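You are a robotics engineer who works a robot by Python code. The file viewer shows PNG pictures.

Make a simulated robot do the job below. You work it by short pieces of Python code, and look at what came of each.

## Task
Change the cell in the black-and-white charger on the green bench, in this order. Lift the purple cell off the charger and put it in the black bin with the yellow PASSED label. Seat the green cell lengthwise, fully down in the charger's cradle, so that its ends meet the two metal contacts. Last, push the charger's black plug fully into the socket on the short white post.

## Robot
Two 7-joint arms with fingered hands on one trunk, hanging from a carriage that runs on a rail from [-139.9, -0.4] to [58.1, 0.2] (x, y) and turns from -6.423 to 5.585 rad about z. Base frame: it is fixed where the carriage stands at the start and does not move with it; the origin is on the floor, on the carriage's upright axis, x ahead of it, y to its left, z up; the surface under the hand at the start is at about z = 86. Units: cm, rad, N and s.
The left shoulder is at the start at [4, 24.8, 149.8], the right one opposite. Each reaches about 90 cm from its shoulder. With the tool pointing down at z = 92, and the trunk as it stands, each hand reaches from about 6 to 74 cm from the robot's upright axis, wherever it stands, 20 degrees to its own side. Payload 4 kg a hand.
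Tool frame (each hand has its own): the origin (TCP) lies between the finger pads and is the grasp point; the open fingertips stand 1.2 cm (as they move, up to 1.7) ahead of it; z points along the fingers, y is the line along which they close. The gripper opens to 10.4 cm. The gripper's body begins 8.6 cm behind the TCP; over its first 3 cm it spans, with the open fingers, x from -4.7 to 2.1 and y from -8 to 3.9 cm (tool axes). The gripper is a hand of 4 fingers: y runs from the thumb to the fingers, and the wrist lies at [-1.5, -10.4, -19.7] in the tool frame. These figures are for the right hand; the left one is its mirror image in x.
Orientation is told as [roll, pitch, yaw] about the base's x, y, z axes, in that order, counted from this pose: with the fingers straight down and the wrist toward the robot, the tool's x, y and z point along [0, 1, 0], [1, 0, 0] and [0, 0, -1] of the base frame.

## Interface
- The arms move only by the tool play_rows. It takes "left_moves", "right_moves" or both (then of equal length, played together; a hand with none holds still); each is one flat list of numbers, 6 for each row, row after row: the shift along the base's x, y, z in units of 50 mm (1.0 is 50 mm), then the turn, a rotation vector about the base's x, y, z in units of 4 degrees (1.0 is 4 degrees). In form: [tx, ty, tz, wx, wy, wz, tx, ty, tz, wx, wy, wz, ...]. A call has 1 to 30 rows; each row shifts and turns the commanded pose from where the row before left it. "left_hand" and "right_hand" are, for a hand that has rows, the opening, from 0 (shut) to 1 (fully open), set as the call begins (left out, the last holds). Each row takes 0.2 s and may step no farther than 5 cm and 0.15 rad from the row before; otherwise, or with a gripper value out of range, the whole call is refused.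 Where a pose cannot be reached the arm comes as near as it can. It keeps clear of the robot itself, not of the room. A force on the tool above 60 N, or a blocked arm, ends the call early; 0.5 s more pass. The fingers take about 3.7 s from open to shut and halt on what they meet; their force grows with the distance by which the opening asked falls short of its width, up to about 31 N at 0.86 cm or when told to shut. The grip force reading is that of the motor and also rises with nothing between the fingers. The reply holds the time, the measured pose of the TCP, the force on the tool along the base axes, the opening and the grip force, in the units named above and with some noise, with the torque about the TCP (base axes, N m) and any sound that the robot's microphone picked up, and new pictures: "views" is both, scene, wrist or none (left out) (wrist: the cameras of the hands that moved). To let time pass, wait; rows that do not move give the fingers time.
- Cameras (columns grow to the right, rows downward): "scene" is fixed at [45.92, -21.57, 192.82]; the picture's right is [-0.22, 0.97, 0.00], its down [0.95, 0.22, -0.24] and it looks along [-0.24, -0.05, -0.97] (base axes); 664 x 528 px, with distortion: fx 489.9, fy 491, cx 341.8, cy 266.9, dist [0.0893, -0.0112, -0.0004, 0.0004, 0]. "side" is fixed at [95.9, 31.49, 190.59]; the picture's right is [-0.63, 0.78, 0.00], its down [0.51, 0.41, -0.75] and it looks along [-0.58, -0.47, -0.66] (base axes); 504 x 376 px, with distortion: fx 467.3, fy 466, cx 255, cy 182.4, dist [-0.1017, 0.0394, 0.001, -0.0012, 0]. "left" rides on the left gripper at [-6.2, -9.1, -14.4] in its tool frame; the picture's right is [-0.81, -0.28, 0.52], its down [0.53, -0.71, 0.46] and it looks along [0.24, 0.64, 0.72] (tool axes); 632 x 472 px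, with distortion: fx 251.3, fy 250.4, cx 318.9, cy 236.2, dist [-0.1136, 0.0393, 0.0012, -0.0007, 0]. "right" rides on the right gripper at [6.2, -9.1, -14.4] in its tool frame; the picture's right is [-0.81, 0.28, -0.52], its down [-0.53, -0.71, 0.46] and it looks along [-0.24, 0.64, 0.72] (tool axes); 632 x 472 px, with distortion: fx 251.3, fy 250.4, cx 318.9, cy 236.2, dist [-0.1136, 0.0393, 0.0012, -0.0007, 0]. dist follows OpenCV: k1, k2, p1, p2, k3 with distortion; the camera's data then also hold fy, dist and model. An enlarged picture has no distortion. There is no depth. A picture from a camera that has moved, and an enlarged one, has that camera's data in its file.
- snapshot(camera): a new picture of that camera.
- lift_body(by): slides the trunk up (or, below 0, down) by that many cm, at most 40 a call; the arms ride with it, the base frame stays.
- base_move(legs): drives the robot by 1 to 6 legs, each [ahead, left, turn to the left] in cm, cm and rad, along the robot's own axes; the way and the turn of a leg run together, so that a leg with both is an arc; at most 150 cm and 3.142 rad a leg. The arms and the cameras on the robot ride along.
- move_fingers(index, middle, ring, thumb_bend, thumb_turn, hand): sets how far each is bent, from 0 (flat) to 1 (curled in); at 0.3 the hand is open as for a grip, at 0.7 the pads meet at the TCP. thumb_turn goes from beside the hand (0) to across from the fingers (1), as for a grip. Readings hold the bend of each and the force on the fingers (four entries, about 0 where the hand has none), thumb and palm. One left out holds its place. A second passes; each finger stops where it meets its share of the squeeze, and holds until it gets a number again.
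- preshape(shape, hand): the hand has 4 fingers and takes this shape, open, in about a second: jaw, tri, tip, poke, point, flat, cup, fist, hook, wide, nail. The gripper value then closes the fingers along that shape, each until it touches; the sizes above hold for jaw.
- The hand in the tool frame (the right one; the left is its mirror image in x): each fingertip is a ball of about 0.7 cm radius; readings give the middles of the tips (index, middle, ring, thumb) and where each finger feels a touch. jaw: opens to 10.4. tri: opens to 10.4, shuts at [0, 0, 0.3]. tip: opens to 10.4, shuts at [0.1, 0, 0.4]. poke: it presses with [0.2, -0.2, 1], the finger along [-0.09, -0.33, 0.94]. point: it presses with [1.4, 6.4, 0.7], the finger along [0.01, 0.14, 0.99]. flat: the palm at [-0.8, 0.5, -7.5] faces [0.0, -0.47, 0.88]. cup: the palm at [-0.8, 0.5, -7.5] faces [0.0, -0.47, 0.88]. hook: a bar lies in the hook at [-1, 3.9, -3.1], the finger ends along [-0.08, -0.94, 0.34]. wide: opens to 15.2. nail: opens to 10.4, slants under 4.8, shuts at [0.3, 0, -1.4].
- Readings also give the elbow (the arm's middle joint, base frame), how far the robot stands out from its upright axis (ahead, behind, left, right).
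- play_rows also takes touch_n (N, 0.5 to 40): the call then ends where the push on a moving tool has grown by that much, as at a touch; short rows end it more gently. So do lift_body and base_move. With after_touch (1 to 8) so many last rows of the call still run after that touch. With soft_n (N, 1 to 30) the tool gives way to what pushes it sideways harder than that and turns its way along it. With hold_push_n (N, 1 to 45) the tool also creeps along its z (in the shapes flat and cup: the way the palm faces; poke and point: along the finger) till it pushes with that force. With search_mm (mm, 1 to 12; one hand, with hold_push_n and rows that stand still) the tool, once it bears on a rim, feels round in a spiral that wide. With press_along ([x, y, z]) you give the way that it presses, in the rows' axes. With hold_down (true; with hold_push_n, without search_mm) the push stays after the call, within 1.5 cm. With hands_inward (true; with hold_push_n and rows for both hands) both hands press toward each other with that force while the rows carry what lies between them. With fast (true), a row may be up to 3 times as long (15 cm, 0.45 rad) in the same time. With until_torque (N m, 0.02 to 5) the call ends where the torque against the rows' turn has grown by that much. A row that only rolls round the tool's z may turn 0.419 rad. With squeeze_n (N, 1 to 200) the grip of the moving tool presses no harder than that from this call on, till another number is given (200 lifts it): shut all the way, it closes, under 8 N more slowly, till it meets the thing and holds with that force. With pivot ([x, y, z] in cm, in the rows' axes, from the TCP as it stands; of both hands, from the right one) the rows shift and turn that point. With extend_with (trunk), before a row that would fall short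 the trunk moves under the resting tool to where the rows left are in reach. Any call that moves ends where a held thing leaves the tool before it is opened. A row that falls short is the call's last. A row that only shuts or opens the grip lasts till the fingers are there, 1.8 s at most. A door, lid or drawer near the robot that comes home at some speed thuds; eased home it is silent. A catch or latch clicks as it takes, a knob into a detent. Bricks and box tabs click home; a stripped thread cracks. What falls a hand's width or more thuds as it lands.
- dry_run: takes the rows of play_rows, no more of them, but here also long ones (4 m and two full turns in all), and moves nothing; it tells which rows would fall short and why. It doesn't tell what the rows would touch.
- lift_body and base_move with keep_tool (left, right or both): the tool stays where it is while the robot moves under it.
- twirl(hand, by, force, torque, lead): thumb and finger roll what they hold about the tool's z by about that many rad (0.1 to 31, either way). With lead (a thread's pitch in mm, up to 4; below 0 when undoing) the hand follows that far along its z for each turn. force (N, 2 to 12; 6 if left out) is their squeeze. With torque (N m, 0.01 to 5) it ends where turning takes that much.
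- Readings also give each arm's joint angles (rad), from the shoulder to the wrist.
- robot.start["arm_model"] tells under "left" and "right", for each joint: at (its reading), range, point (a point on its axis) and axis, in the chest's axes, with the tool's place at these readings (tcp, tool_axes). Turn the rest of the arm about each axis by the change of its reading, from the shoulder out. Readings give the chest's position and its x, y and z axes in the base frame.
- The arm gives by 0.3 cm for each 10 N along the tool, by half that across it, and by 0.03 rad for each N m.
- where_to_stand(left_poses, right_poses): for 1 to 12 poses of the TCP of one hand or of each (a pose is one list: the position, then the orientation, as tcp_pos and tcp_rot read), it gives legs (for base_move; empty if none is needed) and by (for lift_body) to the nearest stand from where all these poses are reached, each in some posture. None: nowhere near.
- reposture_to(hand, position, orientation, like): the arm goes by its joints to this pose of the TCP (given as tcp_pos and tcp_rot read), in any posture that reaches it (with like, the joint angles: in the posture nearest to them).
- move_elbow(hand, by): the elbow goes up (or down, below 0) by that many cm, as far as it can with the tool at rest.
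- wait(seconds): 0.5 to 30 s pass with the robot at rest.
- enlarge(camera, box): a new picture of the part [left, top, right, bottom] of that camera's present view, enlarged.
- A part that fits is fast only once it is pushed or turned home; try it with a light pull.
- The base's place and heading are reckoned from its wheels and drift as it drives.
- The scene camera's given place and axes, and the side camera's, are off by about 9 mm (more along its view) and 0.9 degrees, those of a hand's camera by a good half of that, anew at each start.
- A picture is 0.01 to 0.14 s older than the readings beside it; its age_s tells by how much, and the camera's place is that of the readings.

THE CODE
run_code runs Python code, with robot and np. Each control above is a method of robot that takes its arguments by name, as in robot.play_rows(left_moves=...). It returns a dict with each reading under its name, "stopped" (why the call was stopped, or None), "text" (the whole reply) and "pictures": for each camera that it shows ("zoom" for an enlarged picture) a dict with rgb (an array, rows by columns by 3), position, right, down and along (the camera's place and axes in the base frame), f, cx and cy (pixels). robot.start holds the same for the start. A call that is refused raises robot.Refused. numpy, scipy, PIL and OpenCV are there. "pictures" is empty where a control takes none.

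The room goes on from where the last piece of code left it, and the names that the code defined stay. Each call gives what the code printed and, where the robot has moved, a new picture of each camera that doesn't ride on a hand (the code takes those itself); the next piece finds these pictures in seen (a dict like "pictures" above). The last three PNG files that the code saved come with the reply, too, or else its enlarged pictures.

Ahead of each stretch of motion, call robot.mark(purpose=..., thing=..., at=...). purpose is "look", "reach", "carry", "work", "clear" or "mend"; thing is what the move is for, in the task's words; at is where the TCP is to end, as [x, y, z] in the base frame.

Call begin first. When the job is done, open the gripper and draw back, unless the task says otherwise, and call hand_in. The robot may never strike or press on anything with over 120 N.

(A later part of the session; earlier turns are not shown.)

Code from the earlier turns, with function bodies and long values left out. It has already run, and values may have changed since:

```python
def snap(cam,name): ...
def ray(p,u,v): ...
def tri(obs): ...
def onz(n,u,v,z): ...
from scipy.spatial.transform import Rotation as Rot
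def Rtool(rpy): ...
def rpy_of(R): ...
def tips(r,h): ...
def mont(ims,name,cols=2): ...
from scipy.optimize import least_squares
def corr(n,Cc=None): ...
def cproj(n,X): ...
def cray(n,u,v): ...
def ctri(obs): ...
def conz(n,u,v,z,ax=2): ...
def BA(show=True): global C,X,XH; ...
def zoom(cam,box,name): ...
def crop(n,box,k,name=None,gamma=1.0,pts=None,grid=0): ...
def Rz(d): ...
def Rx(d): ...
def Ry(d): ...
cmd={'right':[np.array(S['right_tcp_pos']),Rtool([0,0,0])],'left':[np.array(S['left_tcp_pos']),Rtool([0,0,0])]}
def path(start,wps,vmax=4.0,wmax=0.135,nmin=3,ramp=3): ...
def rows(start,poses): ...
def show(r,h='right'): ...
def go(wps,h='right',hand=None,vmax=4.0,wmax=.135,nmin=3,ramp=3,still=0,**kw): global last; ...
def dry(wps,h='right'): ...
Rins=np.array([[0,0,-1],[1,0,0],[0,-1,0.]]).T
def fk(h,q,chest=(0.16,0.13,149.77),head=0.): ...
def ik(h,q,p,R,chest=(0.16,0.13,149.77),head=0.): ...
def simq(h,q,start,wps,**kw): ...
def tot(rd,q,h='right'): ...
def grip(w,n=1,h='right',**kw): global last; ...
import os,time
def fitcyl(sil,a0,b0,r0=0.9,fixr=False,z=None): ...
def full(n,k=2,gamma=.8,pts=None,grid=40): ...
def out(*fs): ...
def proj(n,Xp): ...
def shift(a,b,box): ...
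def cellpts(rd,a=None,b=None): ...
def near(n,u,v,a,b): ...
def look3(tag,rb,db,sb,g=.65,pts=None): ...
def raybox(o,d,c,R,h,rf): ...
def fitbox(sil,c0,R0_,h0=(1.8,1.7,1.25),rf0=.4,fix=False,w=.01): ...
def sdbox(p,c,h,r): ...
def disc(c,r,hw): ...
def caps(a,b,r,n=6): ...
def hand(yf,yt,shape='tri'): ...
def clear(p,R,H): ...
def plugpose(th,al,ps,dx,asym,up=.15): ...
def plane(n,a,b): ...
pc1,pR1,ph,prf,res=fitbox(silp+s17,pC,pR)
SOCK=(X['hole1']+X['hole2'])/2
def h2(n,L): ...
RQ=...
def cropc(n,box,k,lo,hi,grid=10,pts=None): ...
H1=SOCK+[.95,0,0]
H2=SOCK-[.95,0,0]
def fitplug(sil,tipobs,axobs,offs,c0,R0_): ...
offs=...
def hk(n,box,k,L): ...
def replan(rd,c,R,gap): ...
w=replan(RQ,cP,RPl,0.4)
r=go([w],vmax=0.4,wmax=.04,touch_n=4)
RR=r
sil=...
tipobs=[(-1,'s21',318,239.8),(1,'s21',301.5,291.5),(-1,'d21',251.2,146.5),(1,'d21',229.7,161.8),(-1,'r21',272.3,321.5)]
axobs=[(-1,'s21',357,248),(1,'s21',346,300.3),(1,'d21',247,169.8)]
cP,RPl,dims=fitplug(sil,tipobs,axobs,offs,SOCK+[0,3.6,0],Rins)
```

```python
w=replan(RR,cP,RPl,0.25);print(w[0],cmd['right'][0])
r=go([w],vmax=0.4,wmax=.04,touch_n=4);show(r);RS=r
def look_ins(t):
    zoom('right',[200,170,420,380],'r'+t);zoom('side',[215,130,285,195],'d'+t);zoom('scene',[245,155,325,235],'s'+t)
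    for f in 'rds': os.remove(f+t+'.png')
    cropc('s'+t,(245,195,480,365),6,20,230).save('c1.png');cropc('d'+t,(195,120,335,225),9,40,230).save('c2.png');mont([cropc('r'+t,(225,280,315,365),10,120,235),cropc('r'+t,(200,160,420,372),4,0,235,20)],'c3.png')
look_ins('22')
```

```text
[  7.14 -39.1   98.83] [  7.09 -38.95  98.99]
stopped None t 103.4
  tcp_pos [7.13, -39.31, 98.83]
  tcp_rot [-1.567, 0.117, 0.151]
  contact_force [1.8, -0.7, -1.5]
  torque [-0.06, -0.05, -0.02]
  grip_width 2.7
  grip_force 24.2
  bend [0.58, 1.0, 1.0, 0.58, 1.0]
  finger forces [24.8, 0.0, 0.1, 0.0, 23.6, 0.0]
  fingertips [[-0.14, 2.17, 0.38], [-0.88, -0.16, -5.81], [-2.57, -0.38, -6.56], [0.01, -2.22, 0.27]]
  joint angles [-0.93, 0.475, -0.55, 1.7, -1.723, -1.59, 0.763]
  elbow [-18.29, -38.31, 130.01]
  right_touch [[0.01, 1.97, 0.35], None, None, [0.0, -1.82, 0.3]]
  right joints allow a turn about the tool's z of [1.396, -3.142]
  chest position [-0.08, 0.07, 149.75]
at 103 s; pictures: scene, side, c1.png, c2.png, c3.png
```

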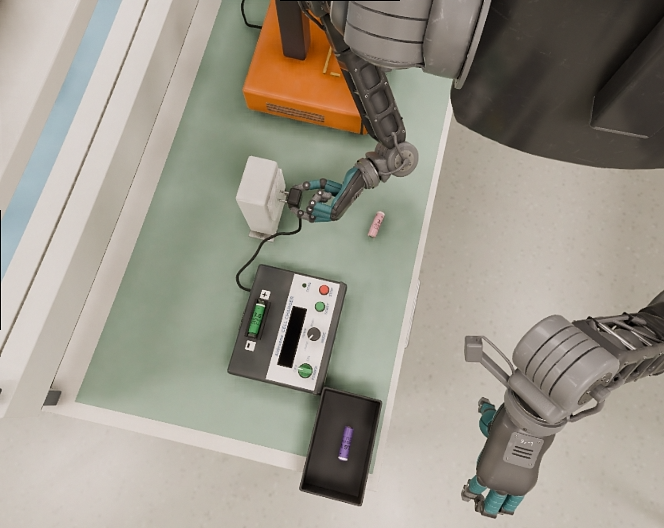

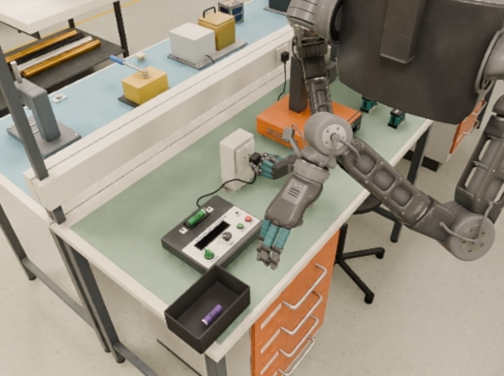

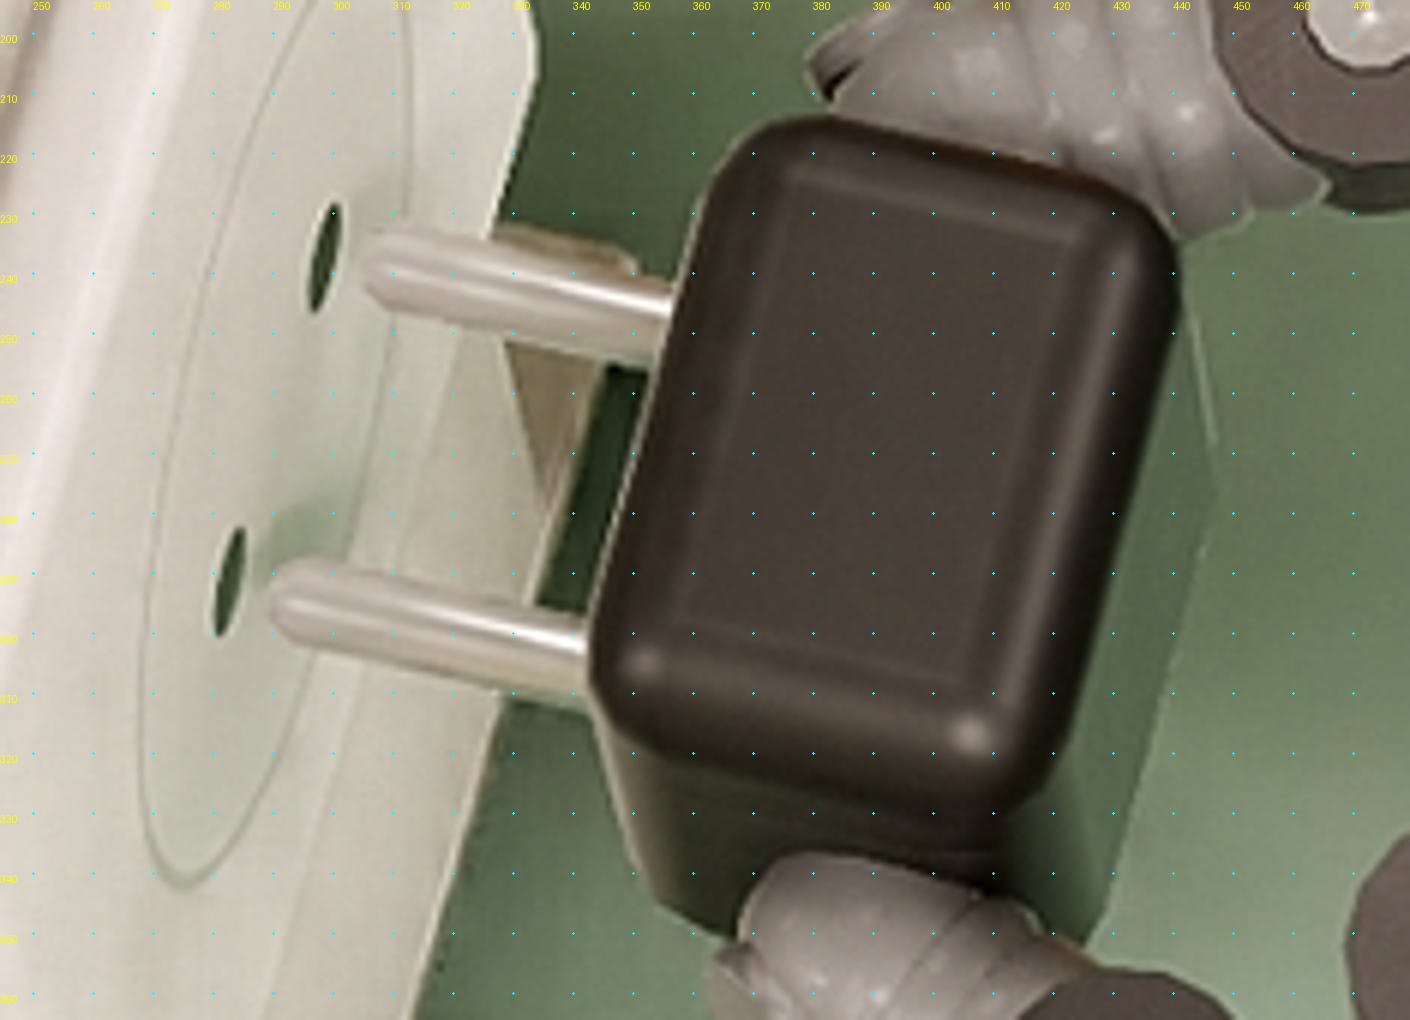

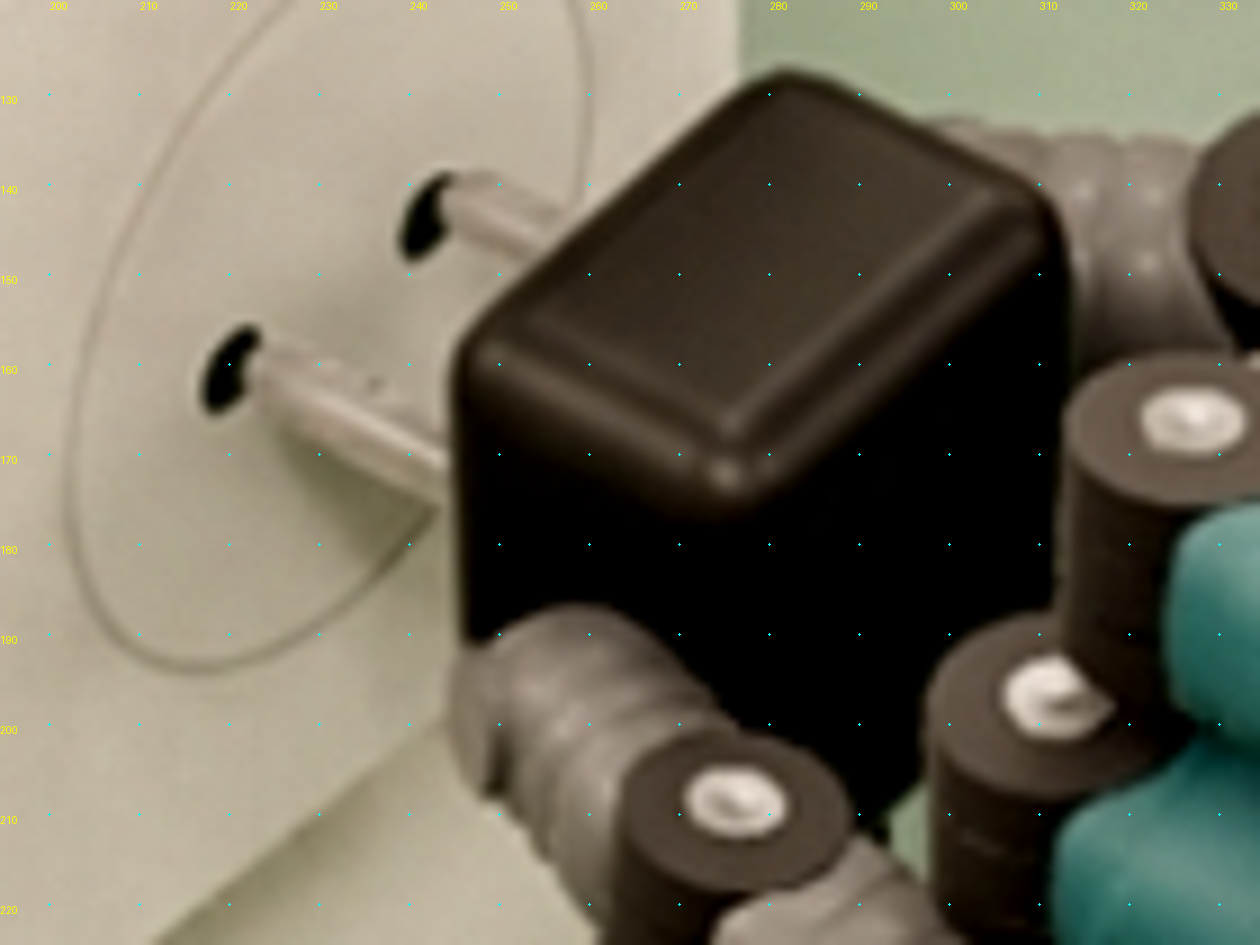

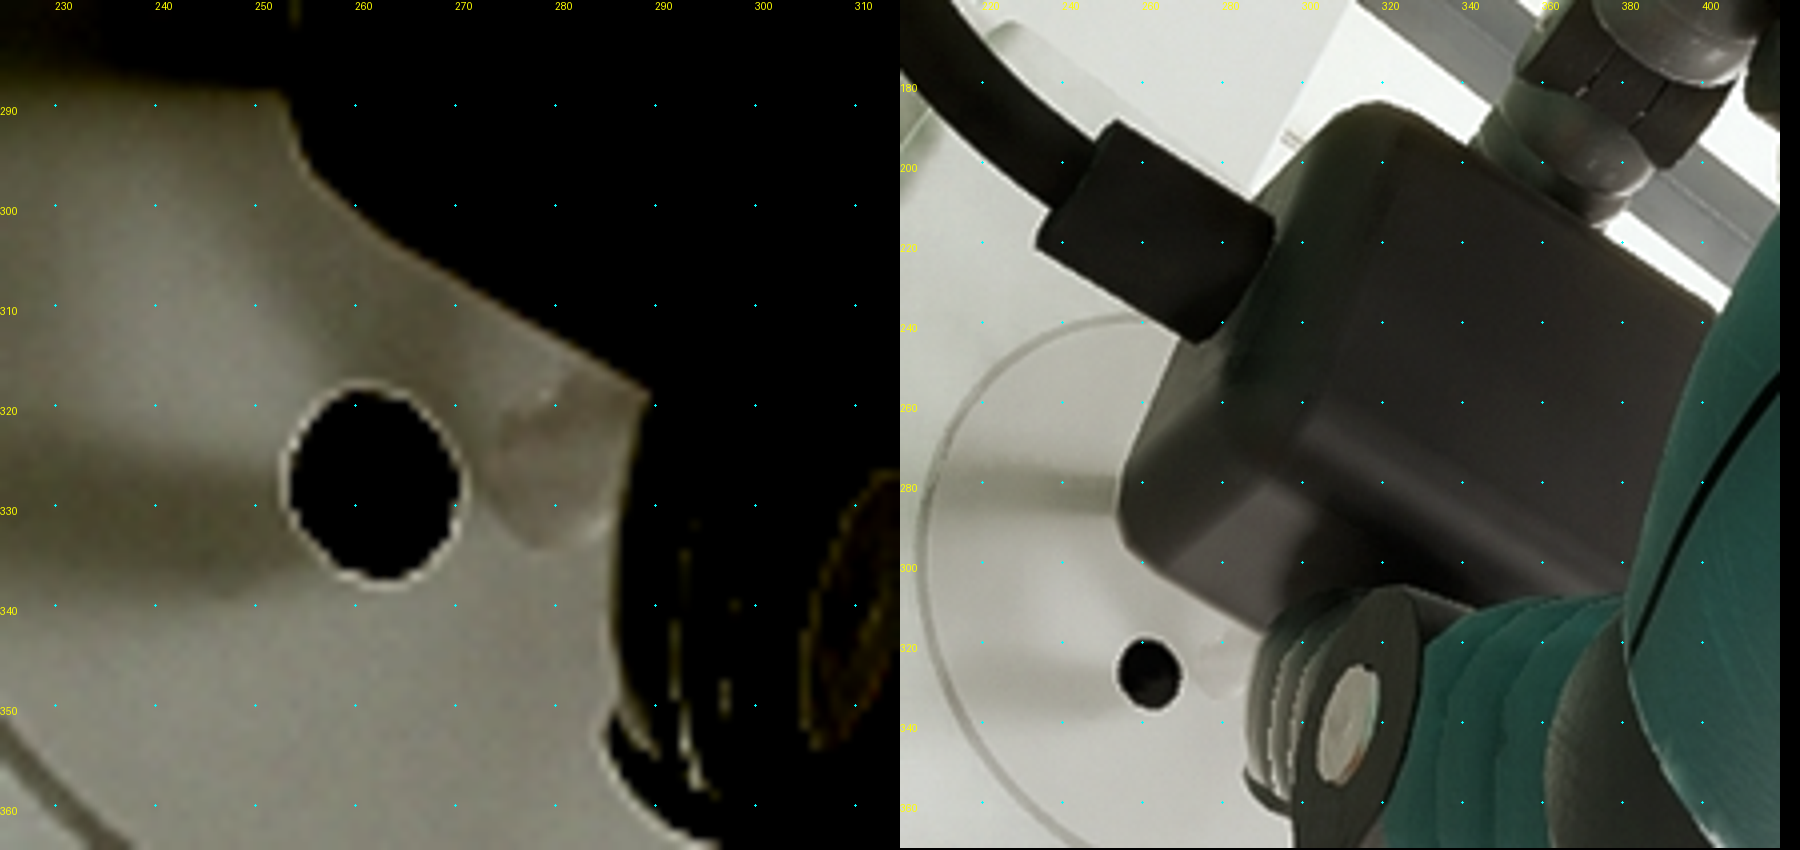

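```python
offs.update({'s22':offs['s20'],'d22':offs['d20'],'r22':cproj('r22',H2)-[262,328]})
sil=hk('s22',(245,195),6,[(775,120),(840,117),(1060,166),(1145,210),(1182,285),(1216,490),(1175,660),(1108,905),(715,935),(660,900),(588,670),(602,570),(702,200)])+hk('d22',(195,120),9,[(790,68),(870,96),(1000,162),(1060,225),(1072,290),(1062,580),(725,100),(530,275),(452,370),(462,620),(915,790)])+hk('r22',(200,160),4,[(372,178),(478,100),(540,125),(780,285),(262,385),(216,510),(240,555),(335,615)])
tipobs=[(-1,'s22',312.3,239.4),(1,'s22',296.8,294.7),(-1,'d22',247.7,142.8),(1,'d22',225.8,161.8),(-1,'r22',279.3,326.8)]
axobs=[(-1,'s22',354,248.7),(1,'s22',341,305),(1,'d22',243,171.3)]
cP,RPl,dims=fitplug(sil,tipobs,axobs,offs,SOCK+[0,3.6,0],Rins)
zoom('right',[200,170,420,380],'r22b');print(shift('r22','r22b',(300,320,325,360)),shift('r22','r22b',(345,140,365,170)))
```

```text
c [  7.32 -39.53  98.76] rot err deg [-1.52  4.05  0.1 ] sd [0.01 0.01 0.01] [0.22 0.32 0.18] dims [2.   1.79 1.27 0.61 2.97] rms 0.023137924502512994
tips - holes [0.11 0.27 0.24] [0.11 0.26 0.37]
(array([0., 0.]), 1.0) (array([0., 0.]), 1.0)
at 103 s; pictures: r22b.png
```

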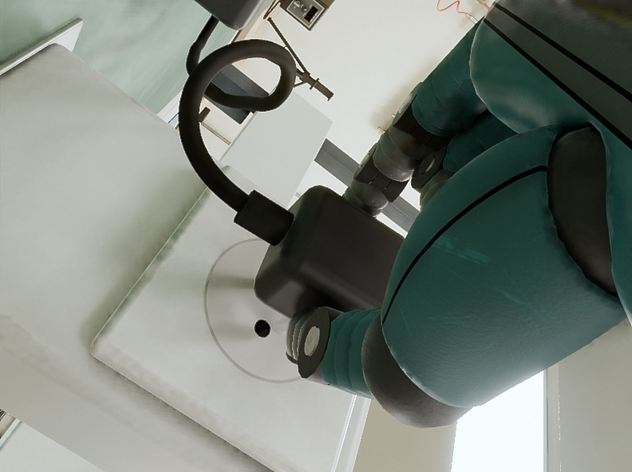

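```python
pm=np.array(RS['right_tcp_pos']);dR=Rot.from_rotvec([1.0,-3.3,0],degrees=True).as_matrix()
p1=cmd['right'][0]+[-0.1,-0.03,-0.25];R1=dR@cmd['right'][1]
r=go([(p1,R1),(p1+[0,-0.75,0],R1)],vmax=0.15,wmax=.025,ramp=2,touch_n=4);show(r);RT=r
if r['stopped']: cmd['right'][1]=R1
look_ins('23')
```

```text
stopped None t 105.9
  tcp_pos [7.11, -39.73, 98.47]
  tcp_rot [-1.564, 0.051, 0.145]
  contact_force [1.8, 1.0, -1.5]
  torque [0.04, -0.14, -0.05]
  grip_width 2.7
  grip_force 24.5
  bend [0.58, 1.0, 1.0, 0.58, 1.0]
  finger forces [25.5, 0.0, 0.0, 0.0, 23.0, 0.0]
  fingertips [[-0.14, 2.17, 0.38], [-0.88, -0.16, -5.81], [-2.57, -0.38, -6.56], [0.01, -2.22, 0.27]]
  joint angles [-0.918, 0.475, -0.546, 1.663, -1.738, -1.614, 0.845]
  elbow [-18.21, -37.9, 129.44]
  right_touch [[-0.14, 1.9, 0.27], None, None, [-0.1, -1.64, 0.23]]
  right joints allow a turn about the tool's z of [1.571, -3.316]
  chest position [-0.06, 0.1, 149.75]
at 106 s; pictures: scene, side, c1.png, c2.png, c3.png
```

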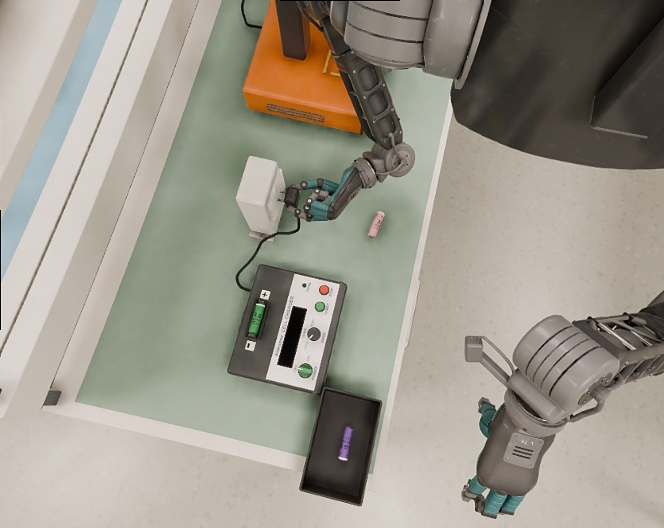

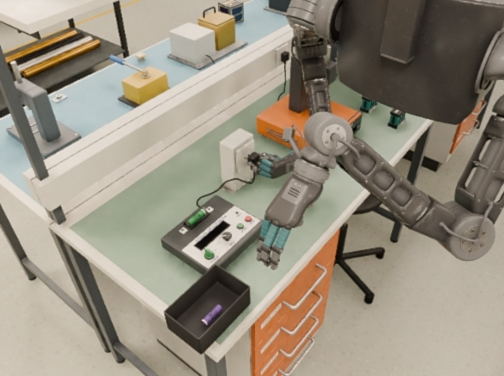

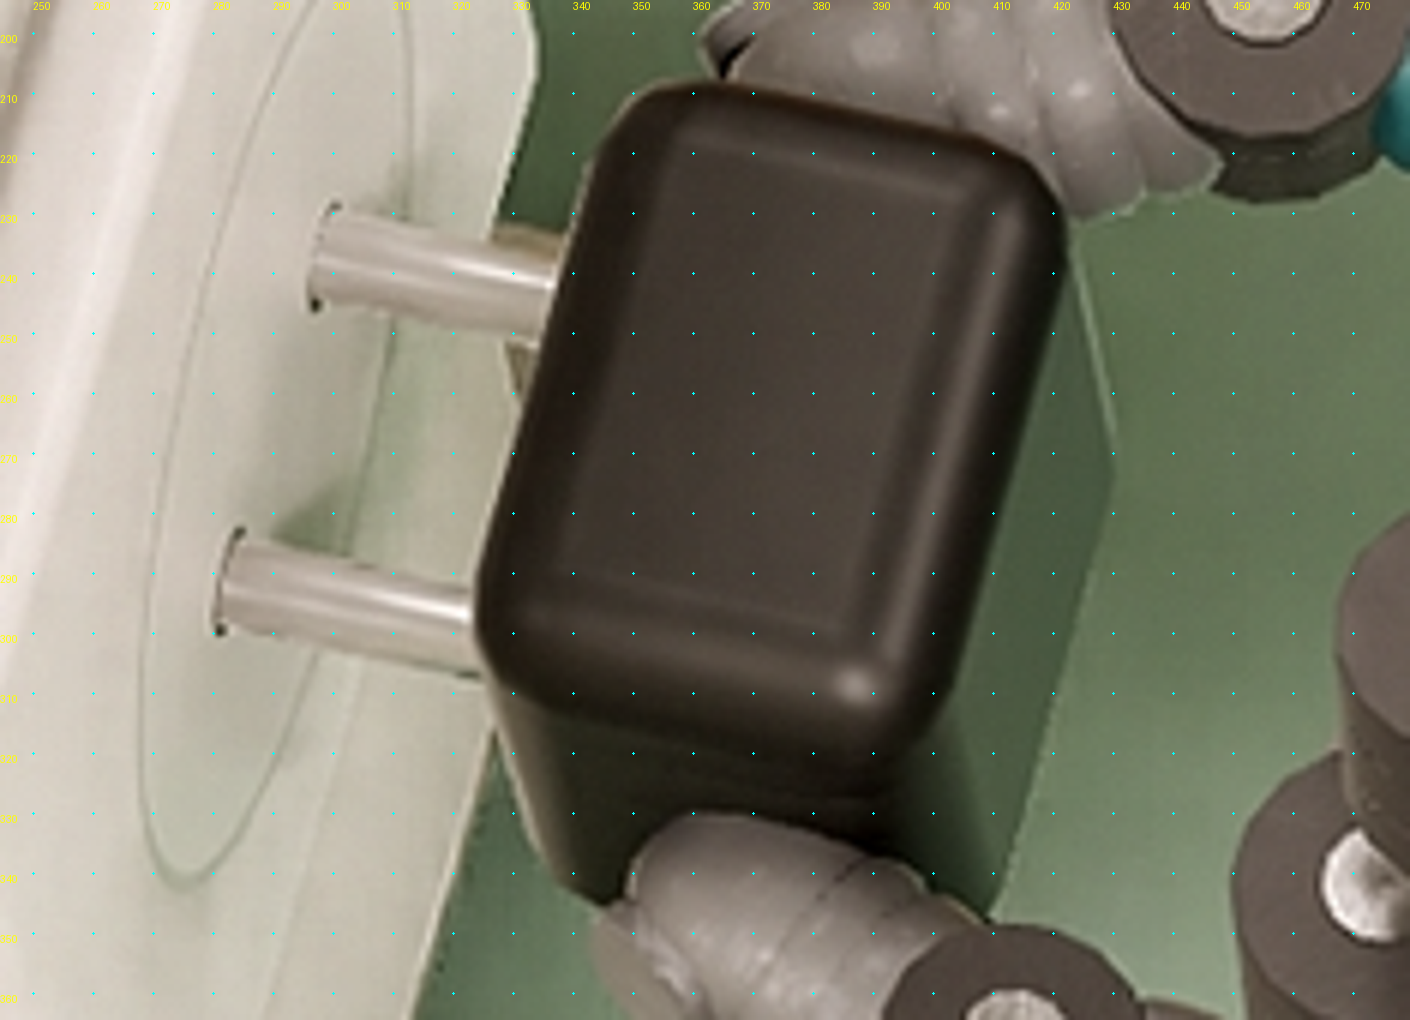

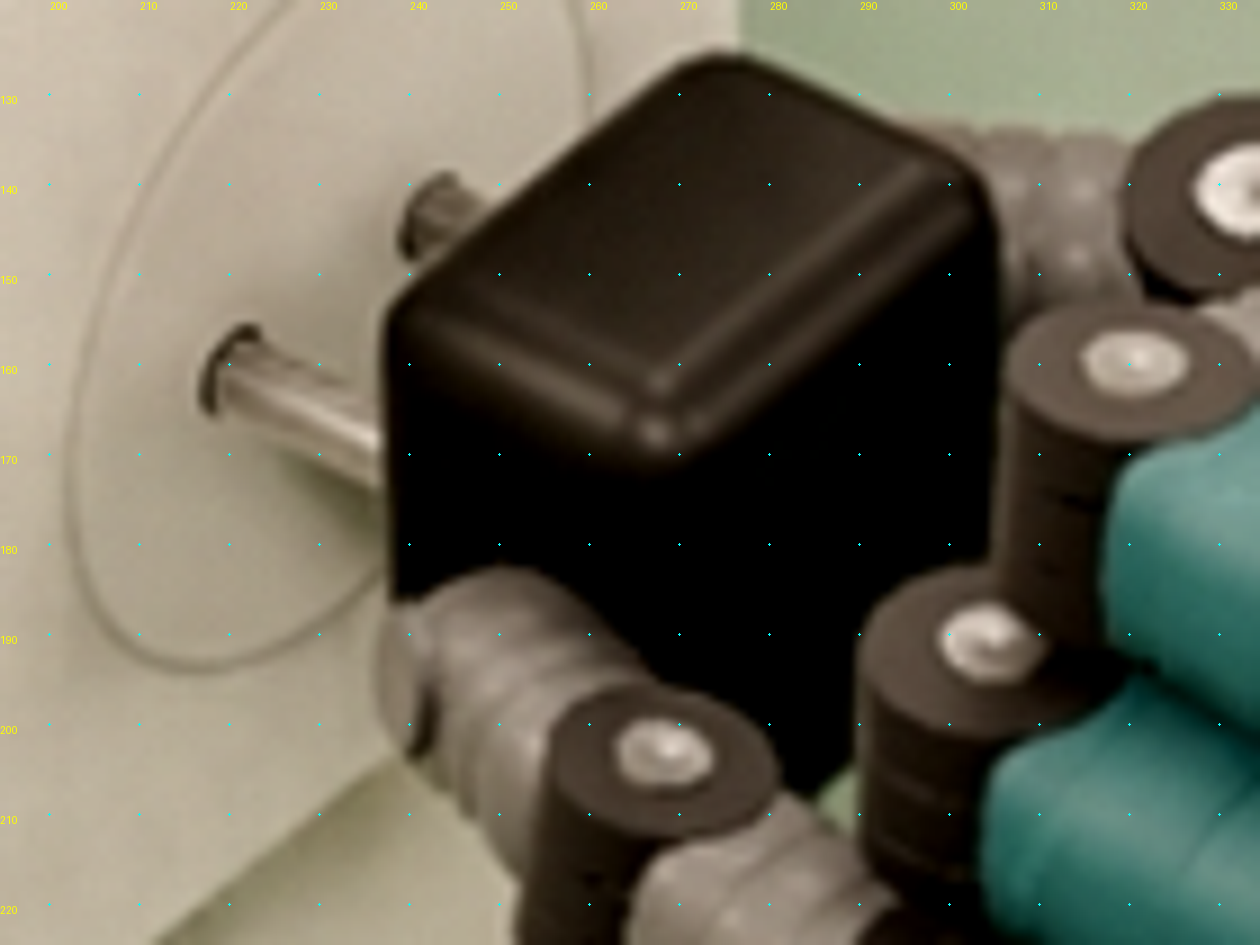

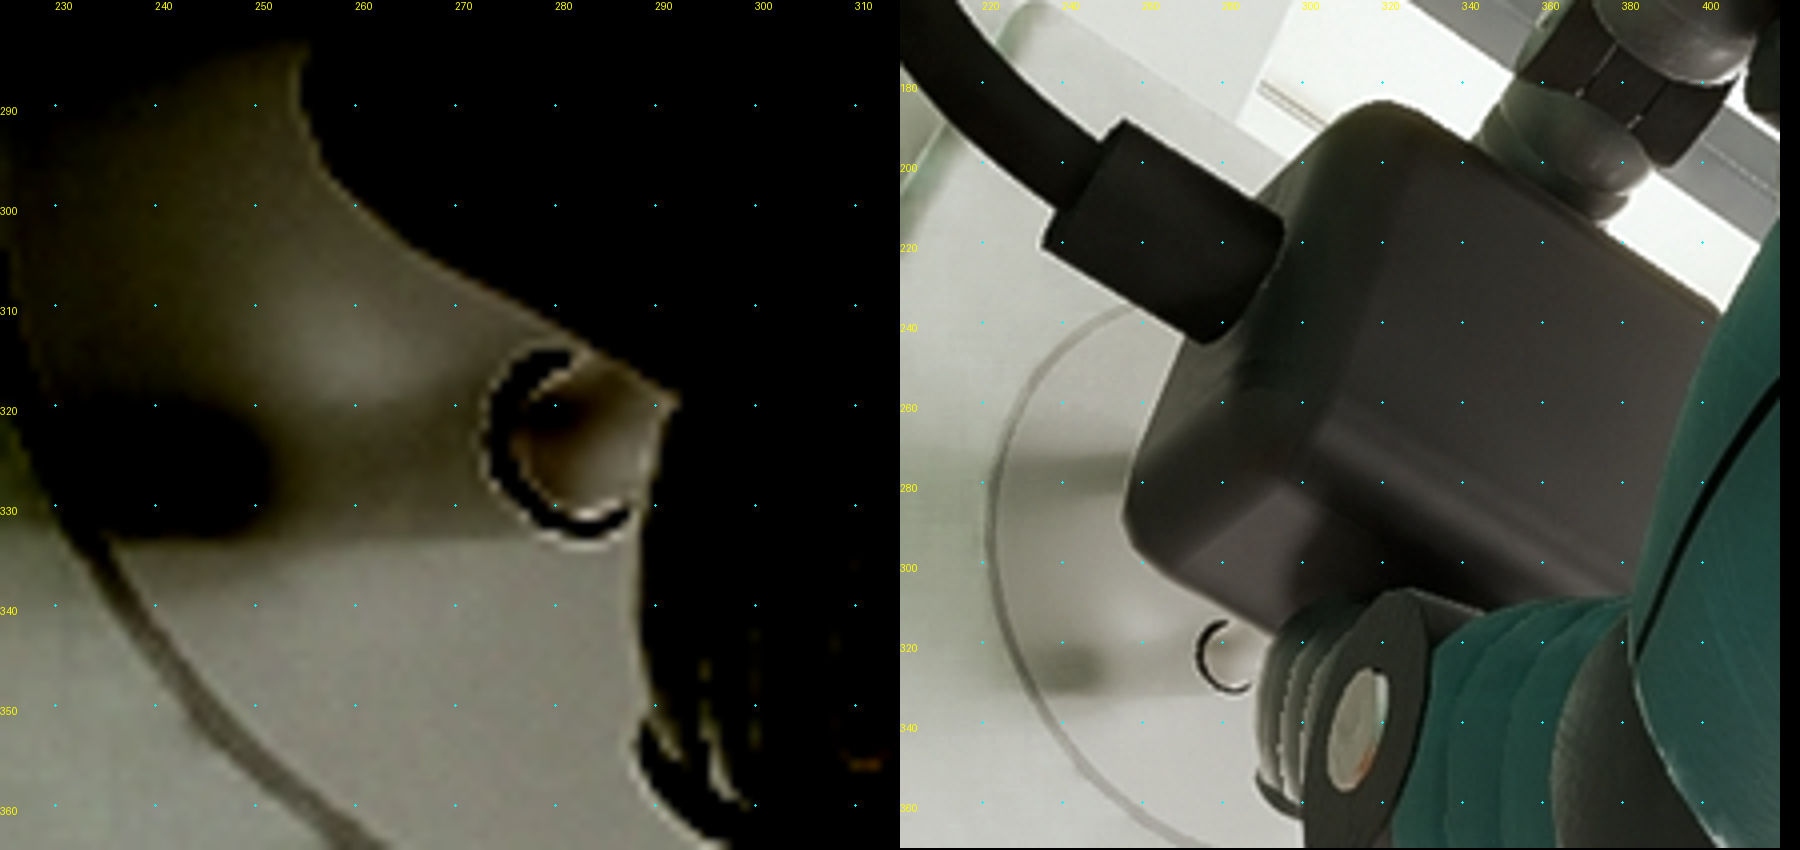

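```python
p1=cmd['right'][0].copy()
r=go([(p1+[0,-2.5,0],R1)],vmax=0.2,ramp=2,touch_n=22);show(r);RU=r
cmd['right'][1]=R1
look3('24',[200,170,420,380],[215,130,285,195],[245,155,325,235],g=.8)
```

```text
stopped None t 109.2
  tcp_pos [6.99, -41.14, 98.41]
  tcp_rot [-1.557, 0.051, 0.154]
  contact_force [2.0, 20.9, 4.7]
  torque [0.02, -0.2, 0.02]
  grip_width 2.92
  grip_force 24.0
  bend [0.57, 1.0, 1.0, 0.58, 1.0]
  finger forces [26.5, 0.0, 0.1, 0.0, 24.7, 0.0]
  fingertips [[0.05, 2.31, 0.39], [-0.88, -0.16, -5.81], [-2.57, -0.38, -6.56], [0.12, -2.11, 0.24]]
  joint angles [-0.935, 0.508, -0.525, 1.67, -1.719, -1.602, 0.873]
  elbow [-17.91, -39.54, 130.57]
  right_touch [[-0.01, 2.03, 0.36], None, None, [0.11, -1.72, 0.29]]
  right joints allow a turn about the tool's z of [1.745, -3.665]
  chest position [0.02, 0.14, 149.66]
at 109 s; pictures: scene, side, c1.png, c2.png, c3.png
```

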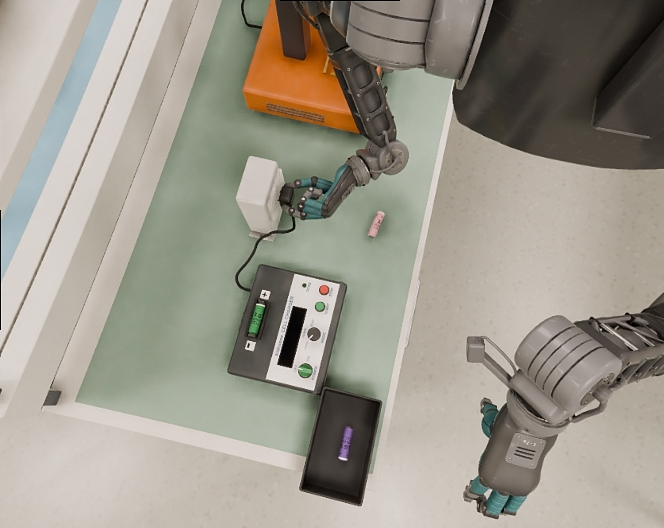

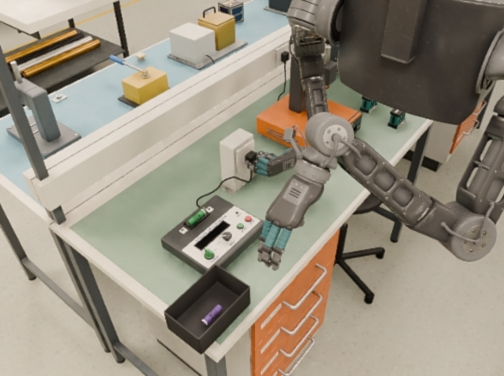

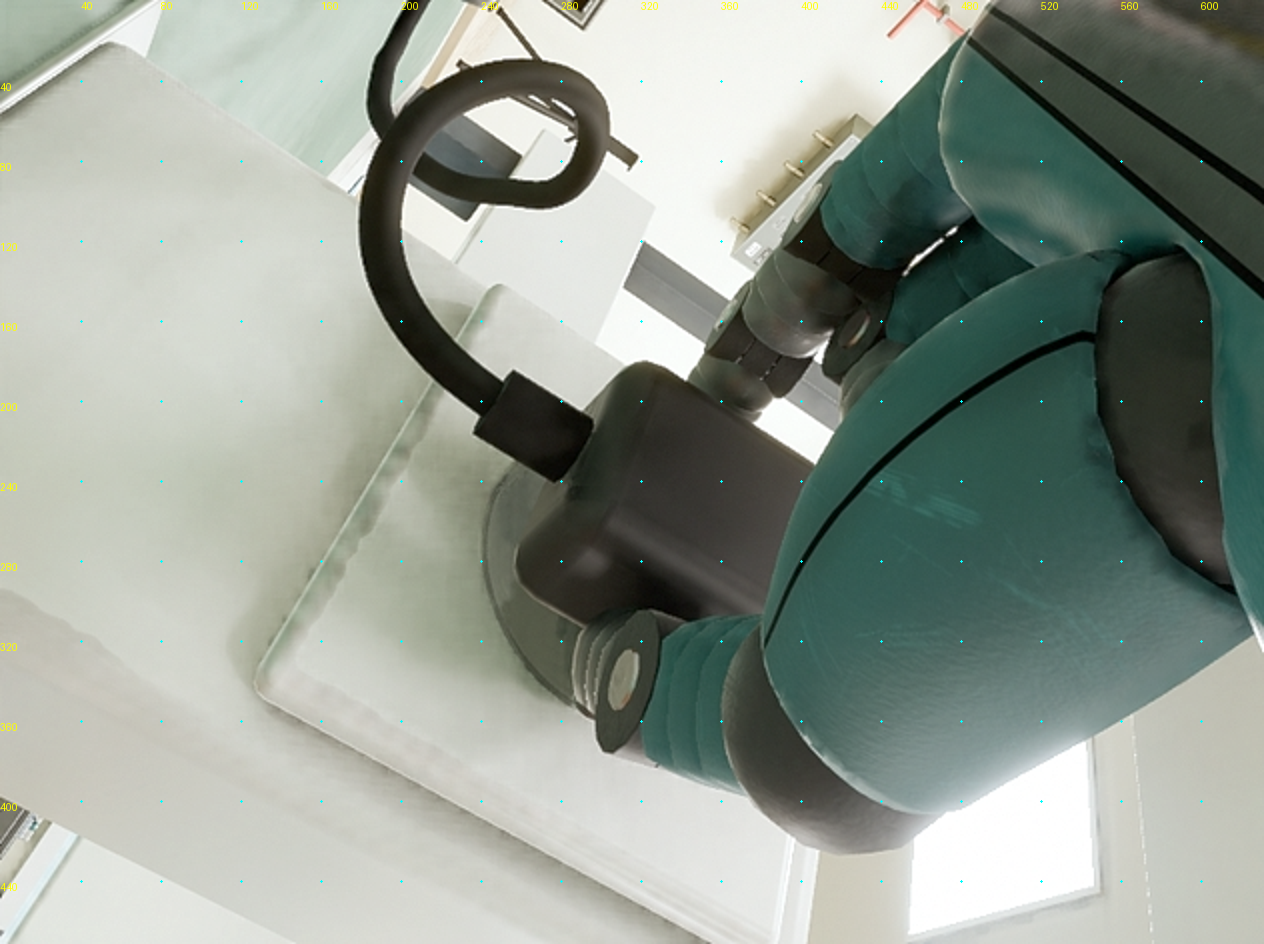

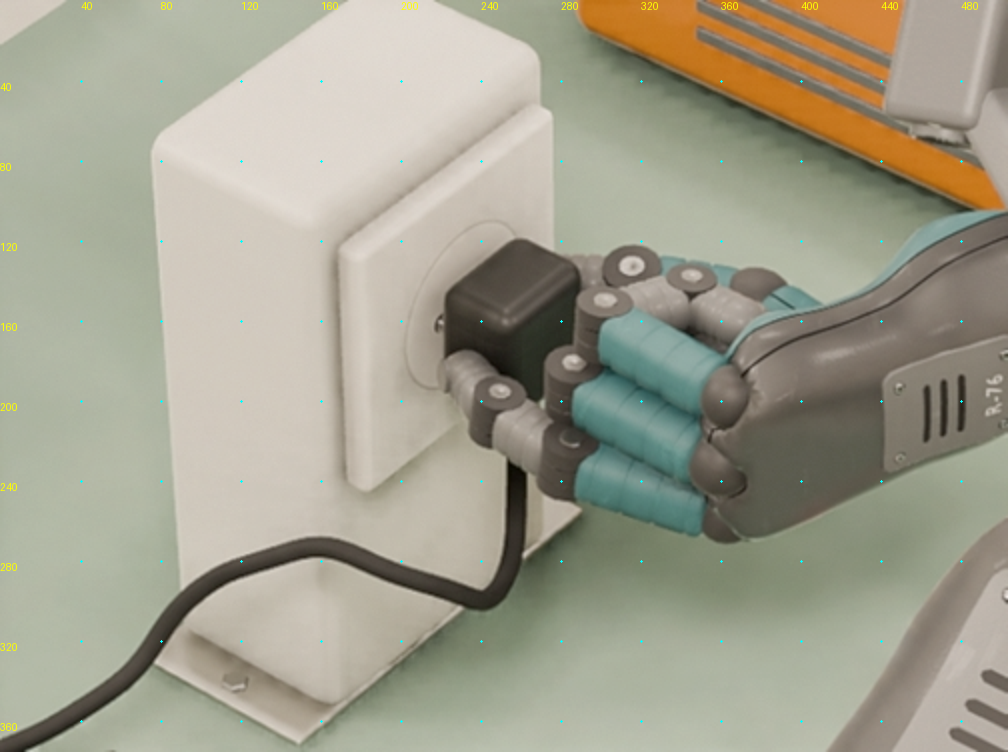

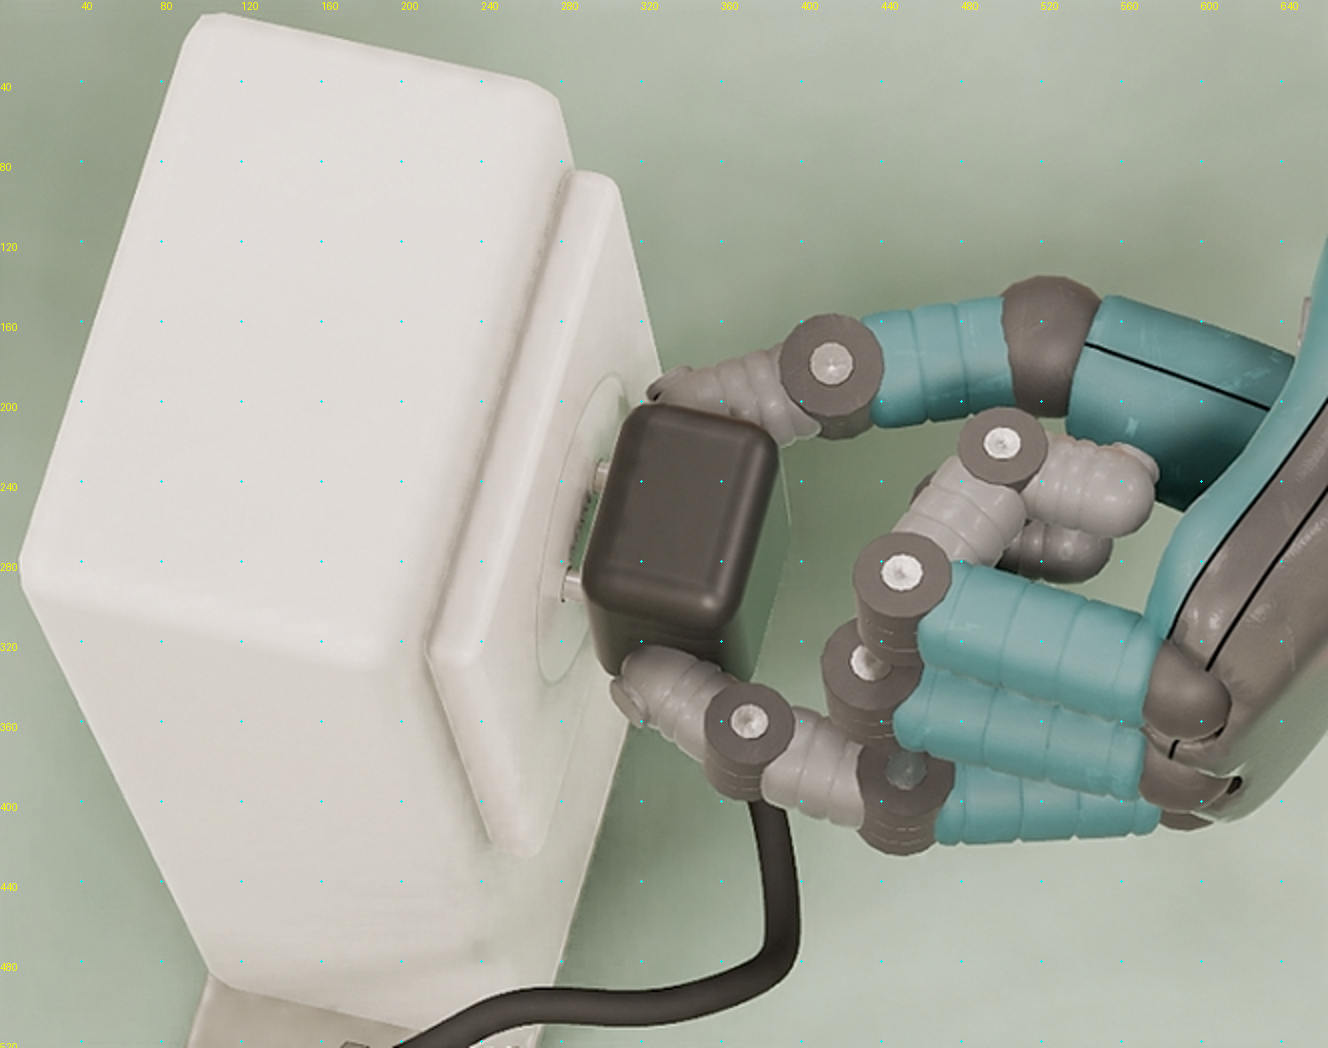

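```python
p1=cmd['right'][0].copy();print(p1)
r=go([(p1+[0,-1.1,0.18],R1)],vmax=0.15,ramp=2,touch_n=17,squeeze_n=31);show(r);RV=r
cmd['right'][1]=R1
look3('25',[200,170,420,380],[215,130,285,195],[245,155,325,235],g=.8)
print(shift('s24','s25',(295,205,385,310)))
```

```text
[  7.04 -42.38  98.58]
stopped None t 111.3
  tcp_pos [6.66, -41.72, 98.47]
  tcp_rot [-1.55, 0.055, 0.155]
  contact_force [-3.0, 27.4, 2.5]
  torque [-0.01, -0.04, -0.02]
  grip_width 3.08
  grip_force 30.9
  bend [0.54, 1.0, 1.0, 0.58, 1.0]
  finger forces [28.6, 0.0, 0.0, 0.1, 35.7, 0.0]
  fingertips [[-0.08, 2.64, 0.37], [-0.88, -0.16, -5.81], [-2.57, -0.38, -6.56], [0.0, -1.76, 0.09]]
  joint angles [-0.949, 0.525, -0.515, 1.679, -1.705, -1.593, 0.881]
  elbow [-17.91, -39.77, 130.69]
  right_touch [[-0.15, 2.28, 0.32], None, None, [0.07, -1.49, 0.31]]
  right joints allow a turn about the tool's z of [1.92, -3.84]
  chest position [-0.08, 0.33, 149.63]
  heard snap
(array([-14.75,  -3.  ]), 0.94)
at 111 s; pictures: scene, side, c1.png, c2.png, c3.png
```

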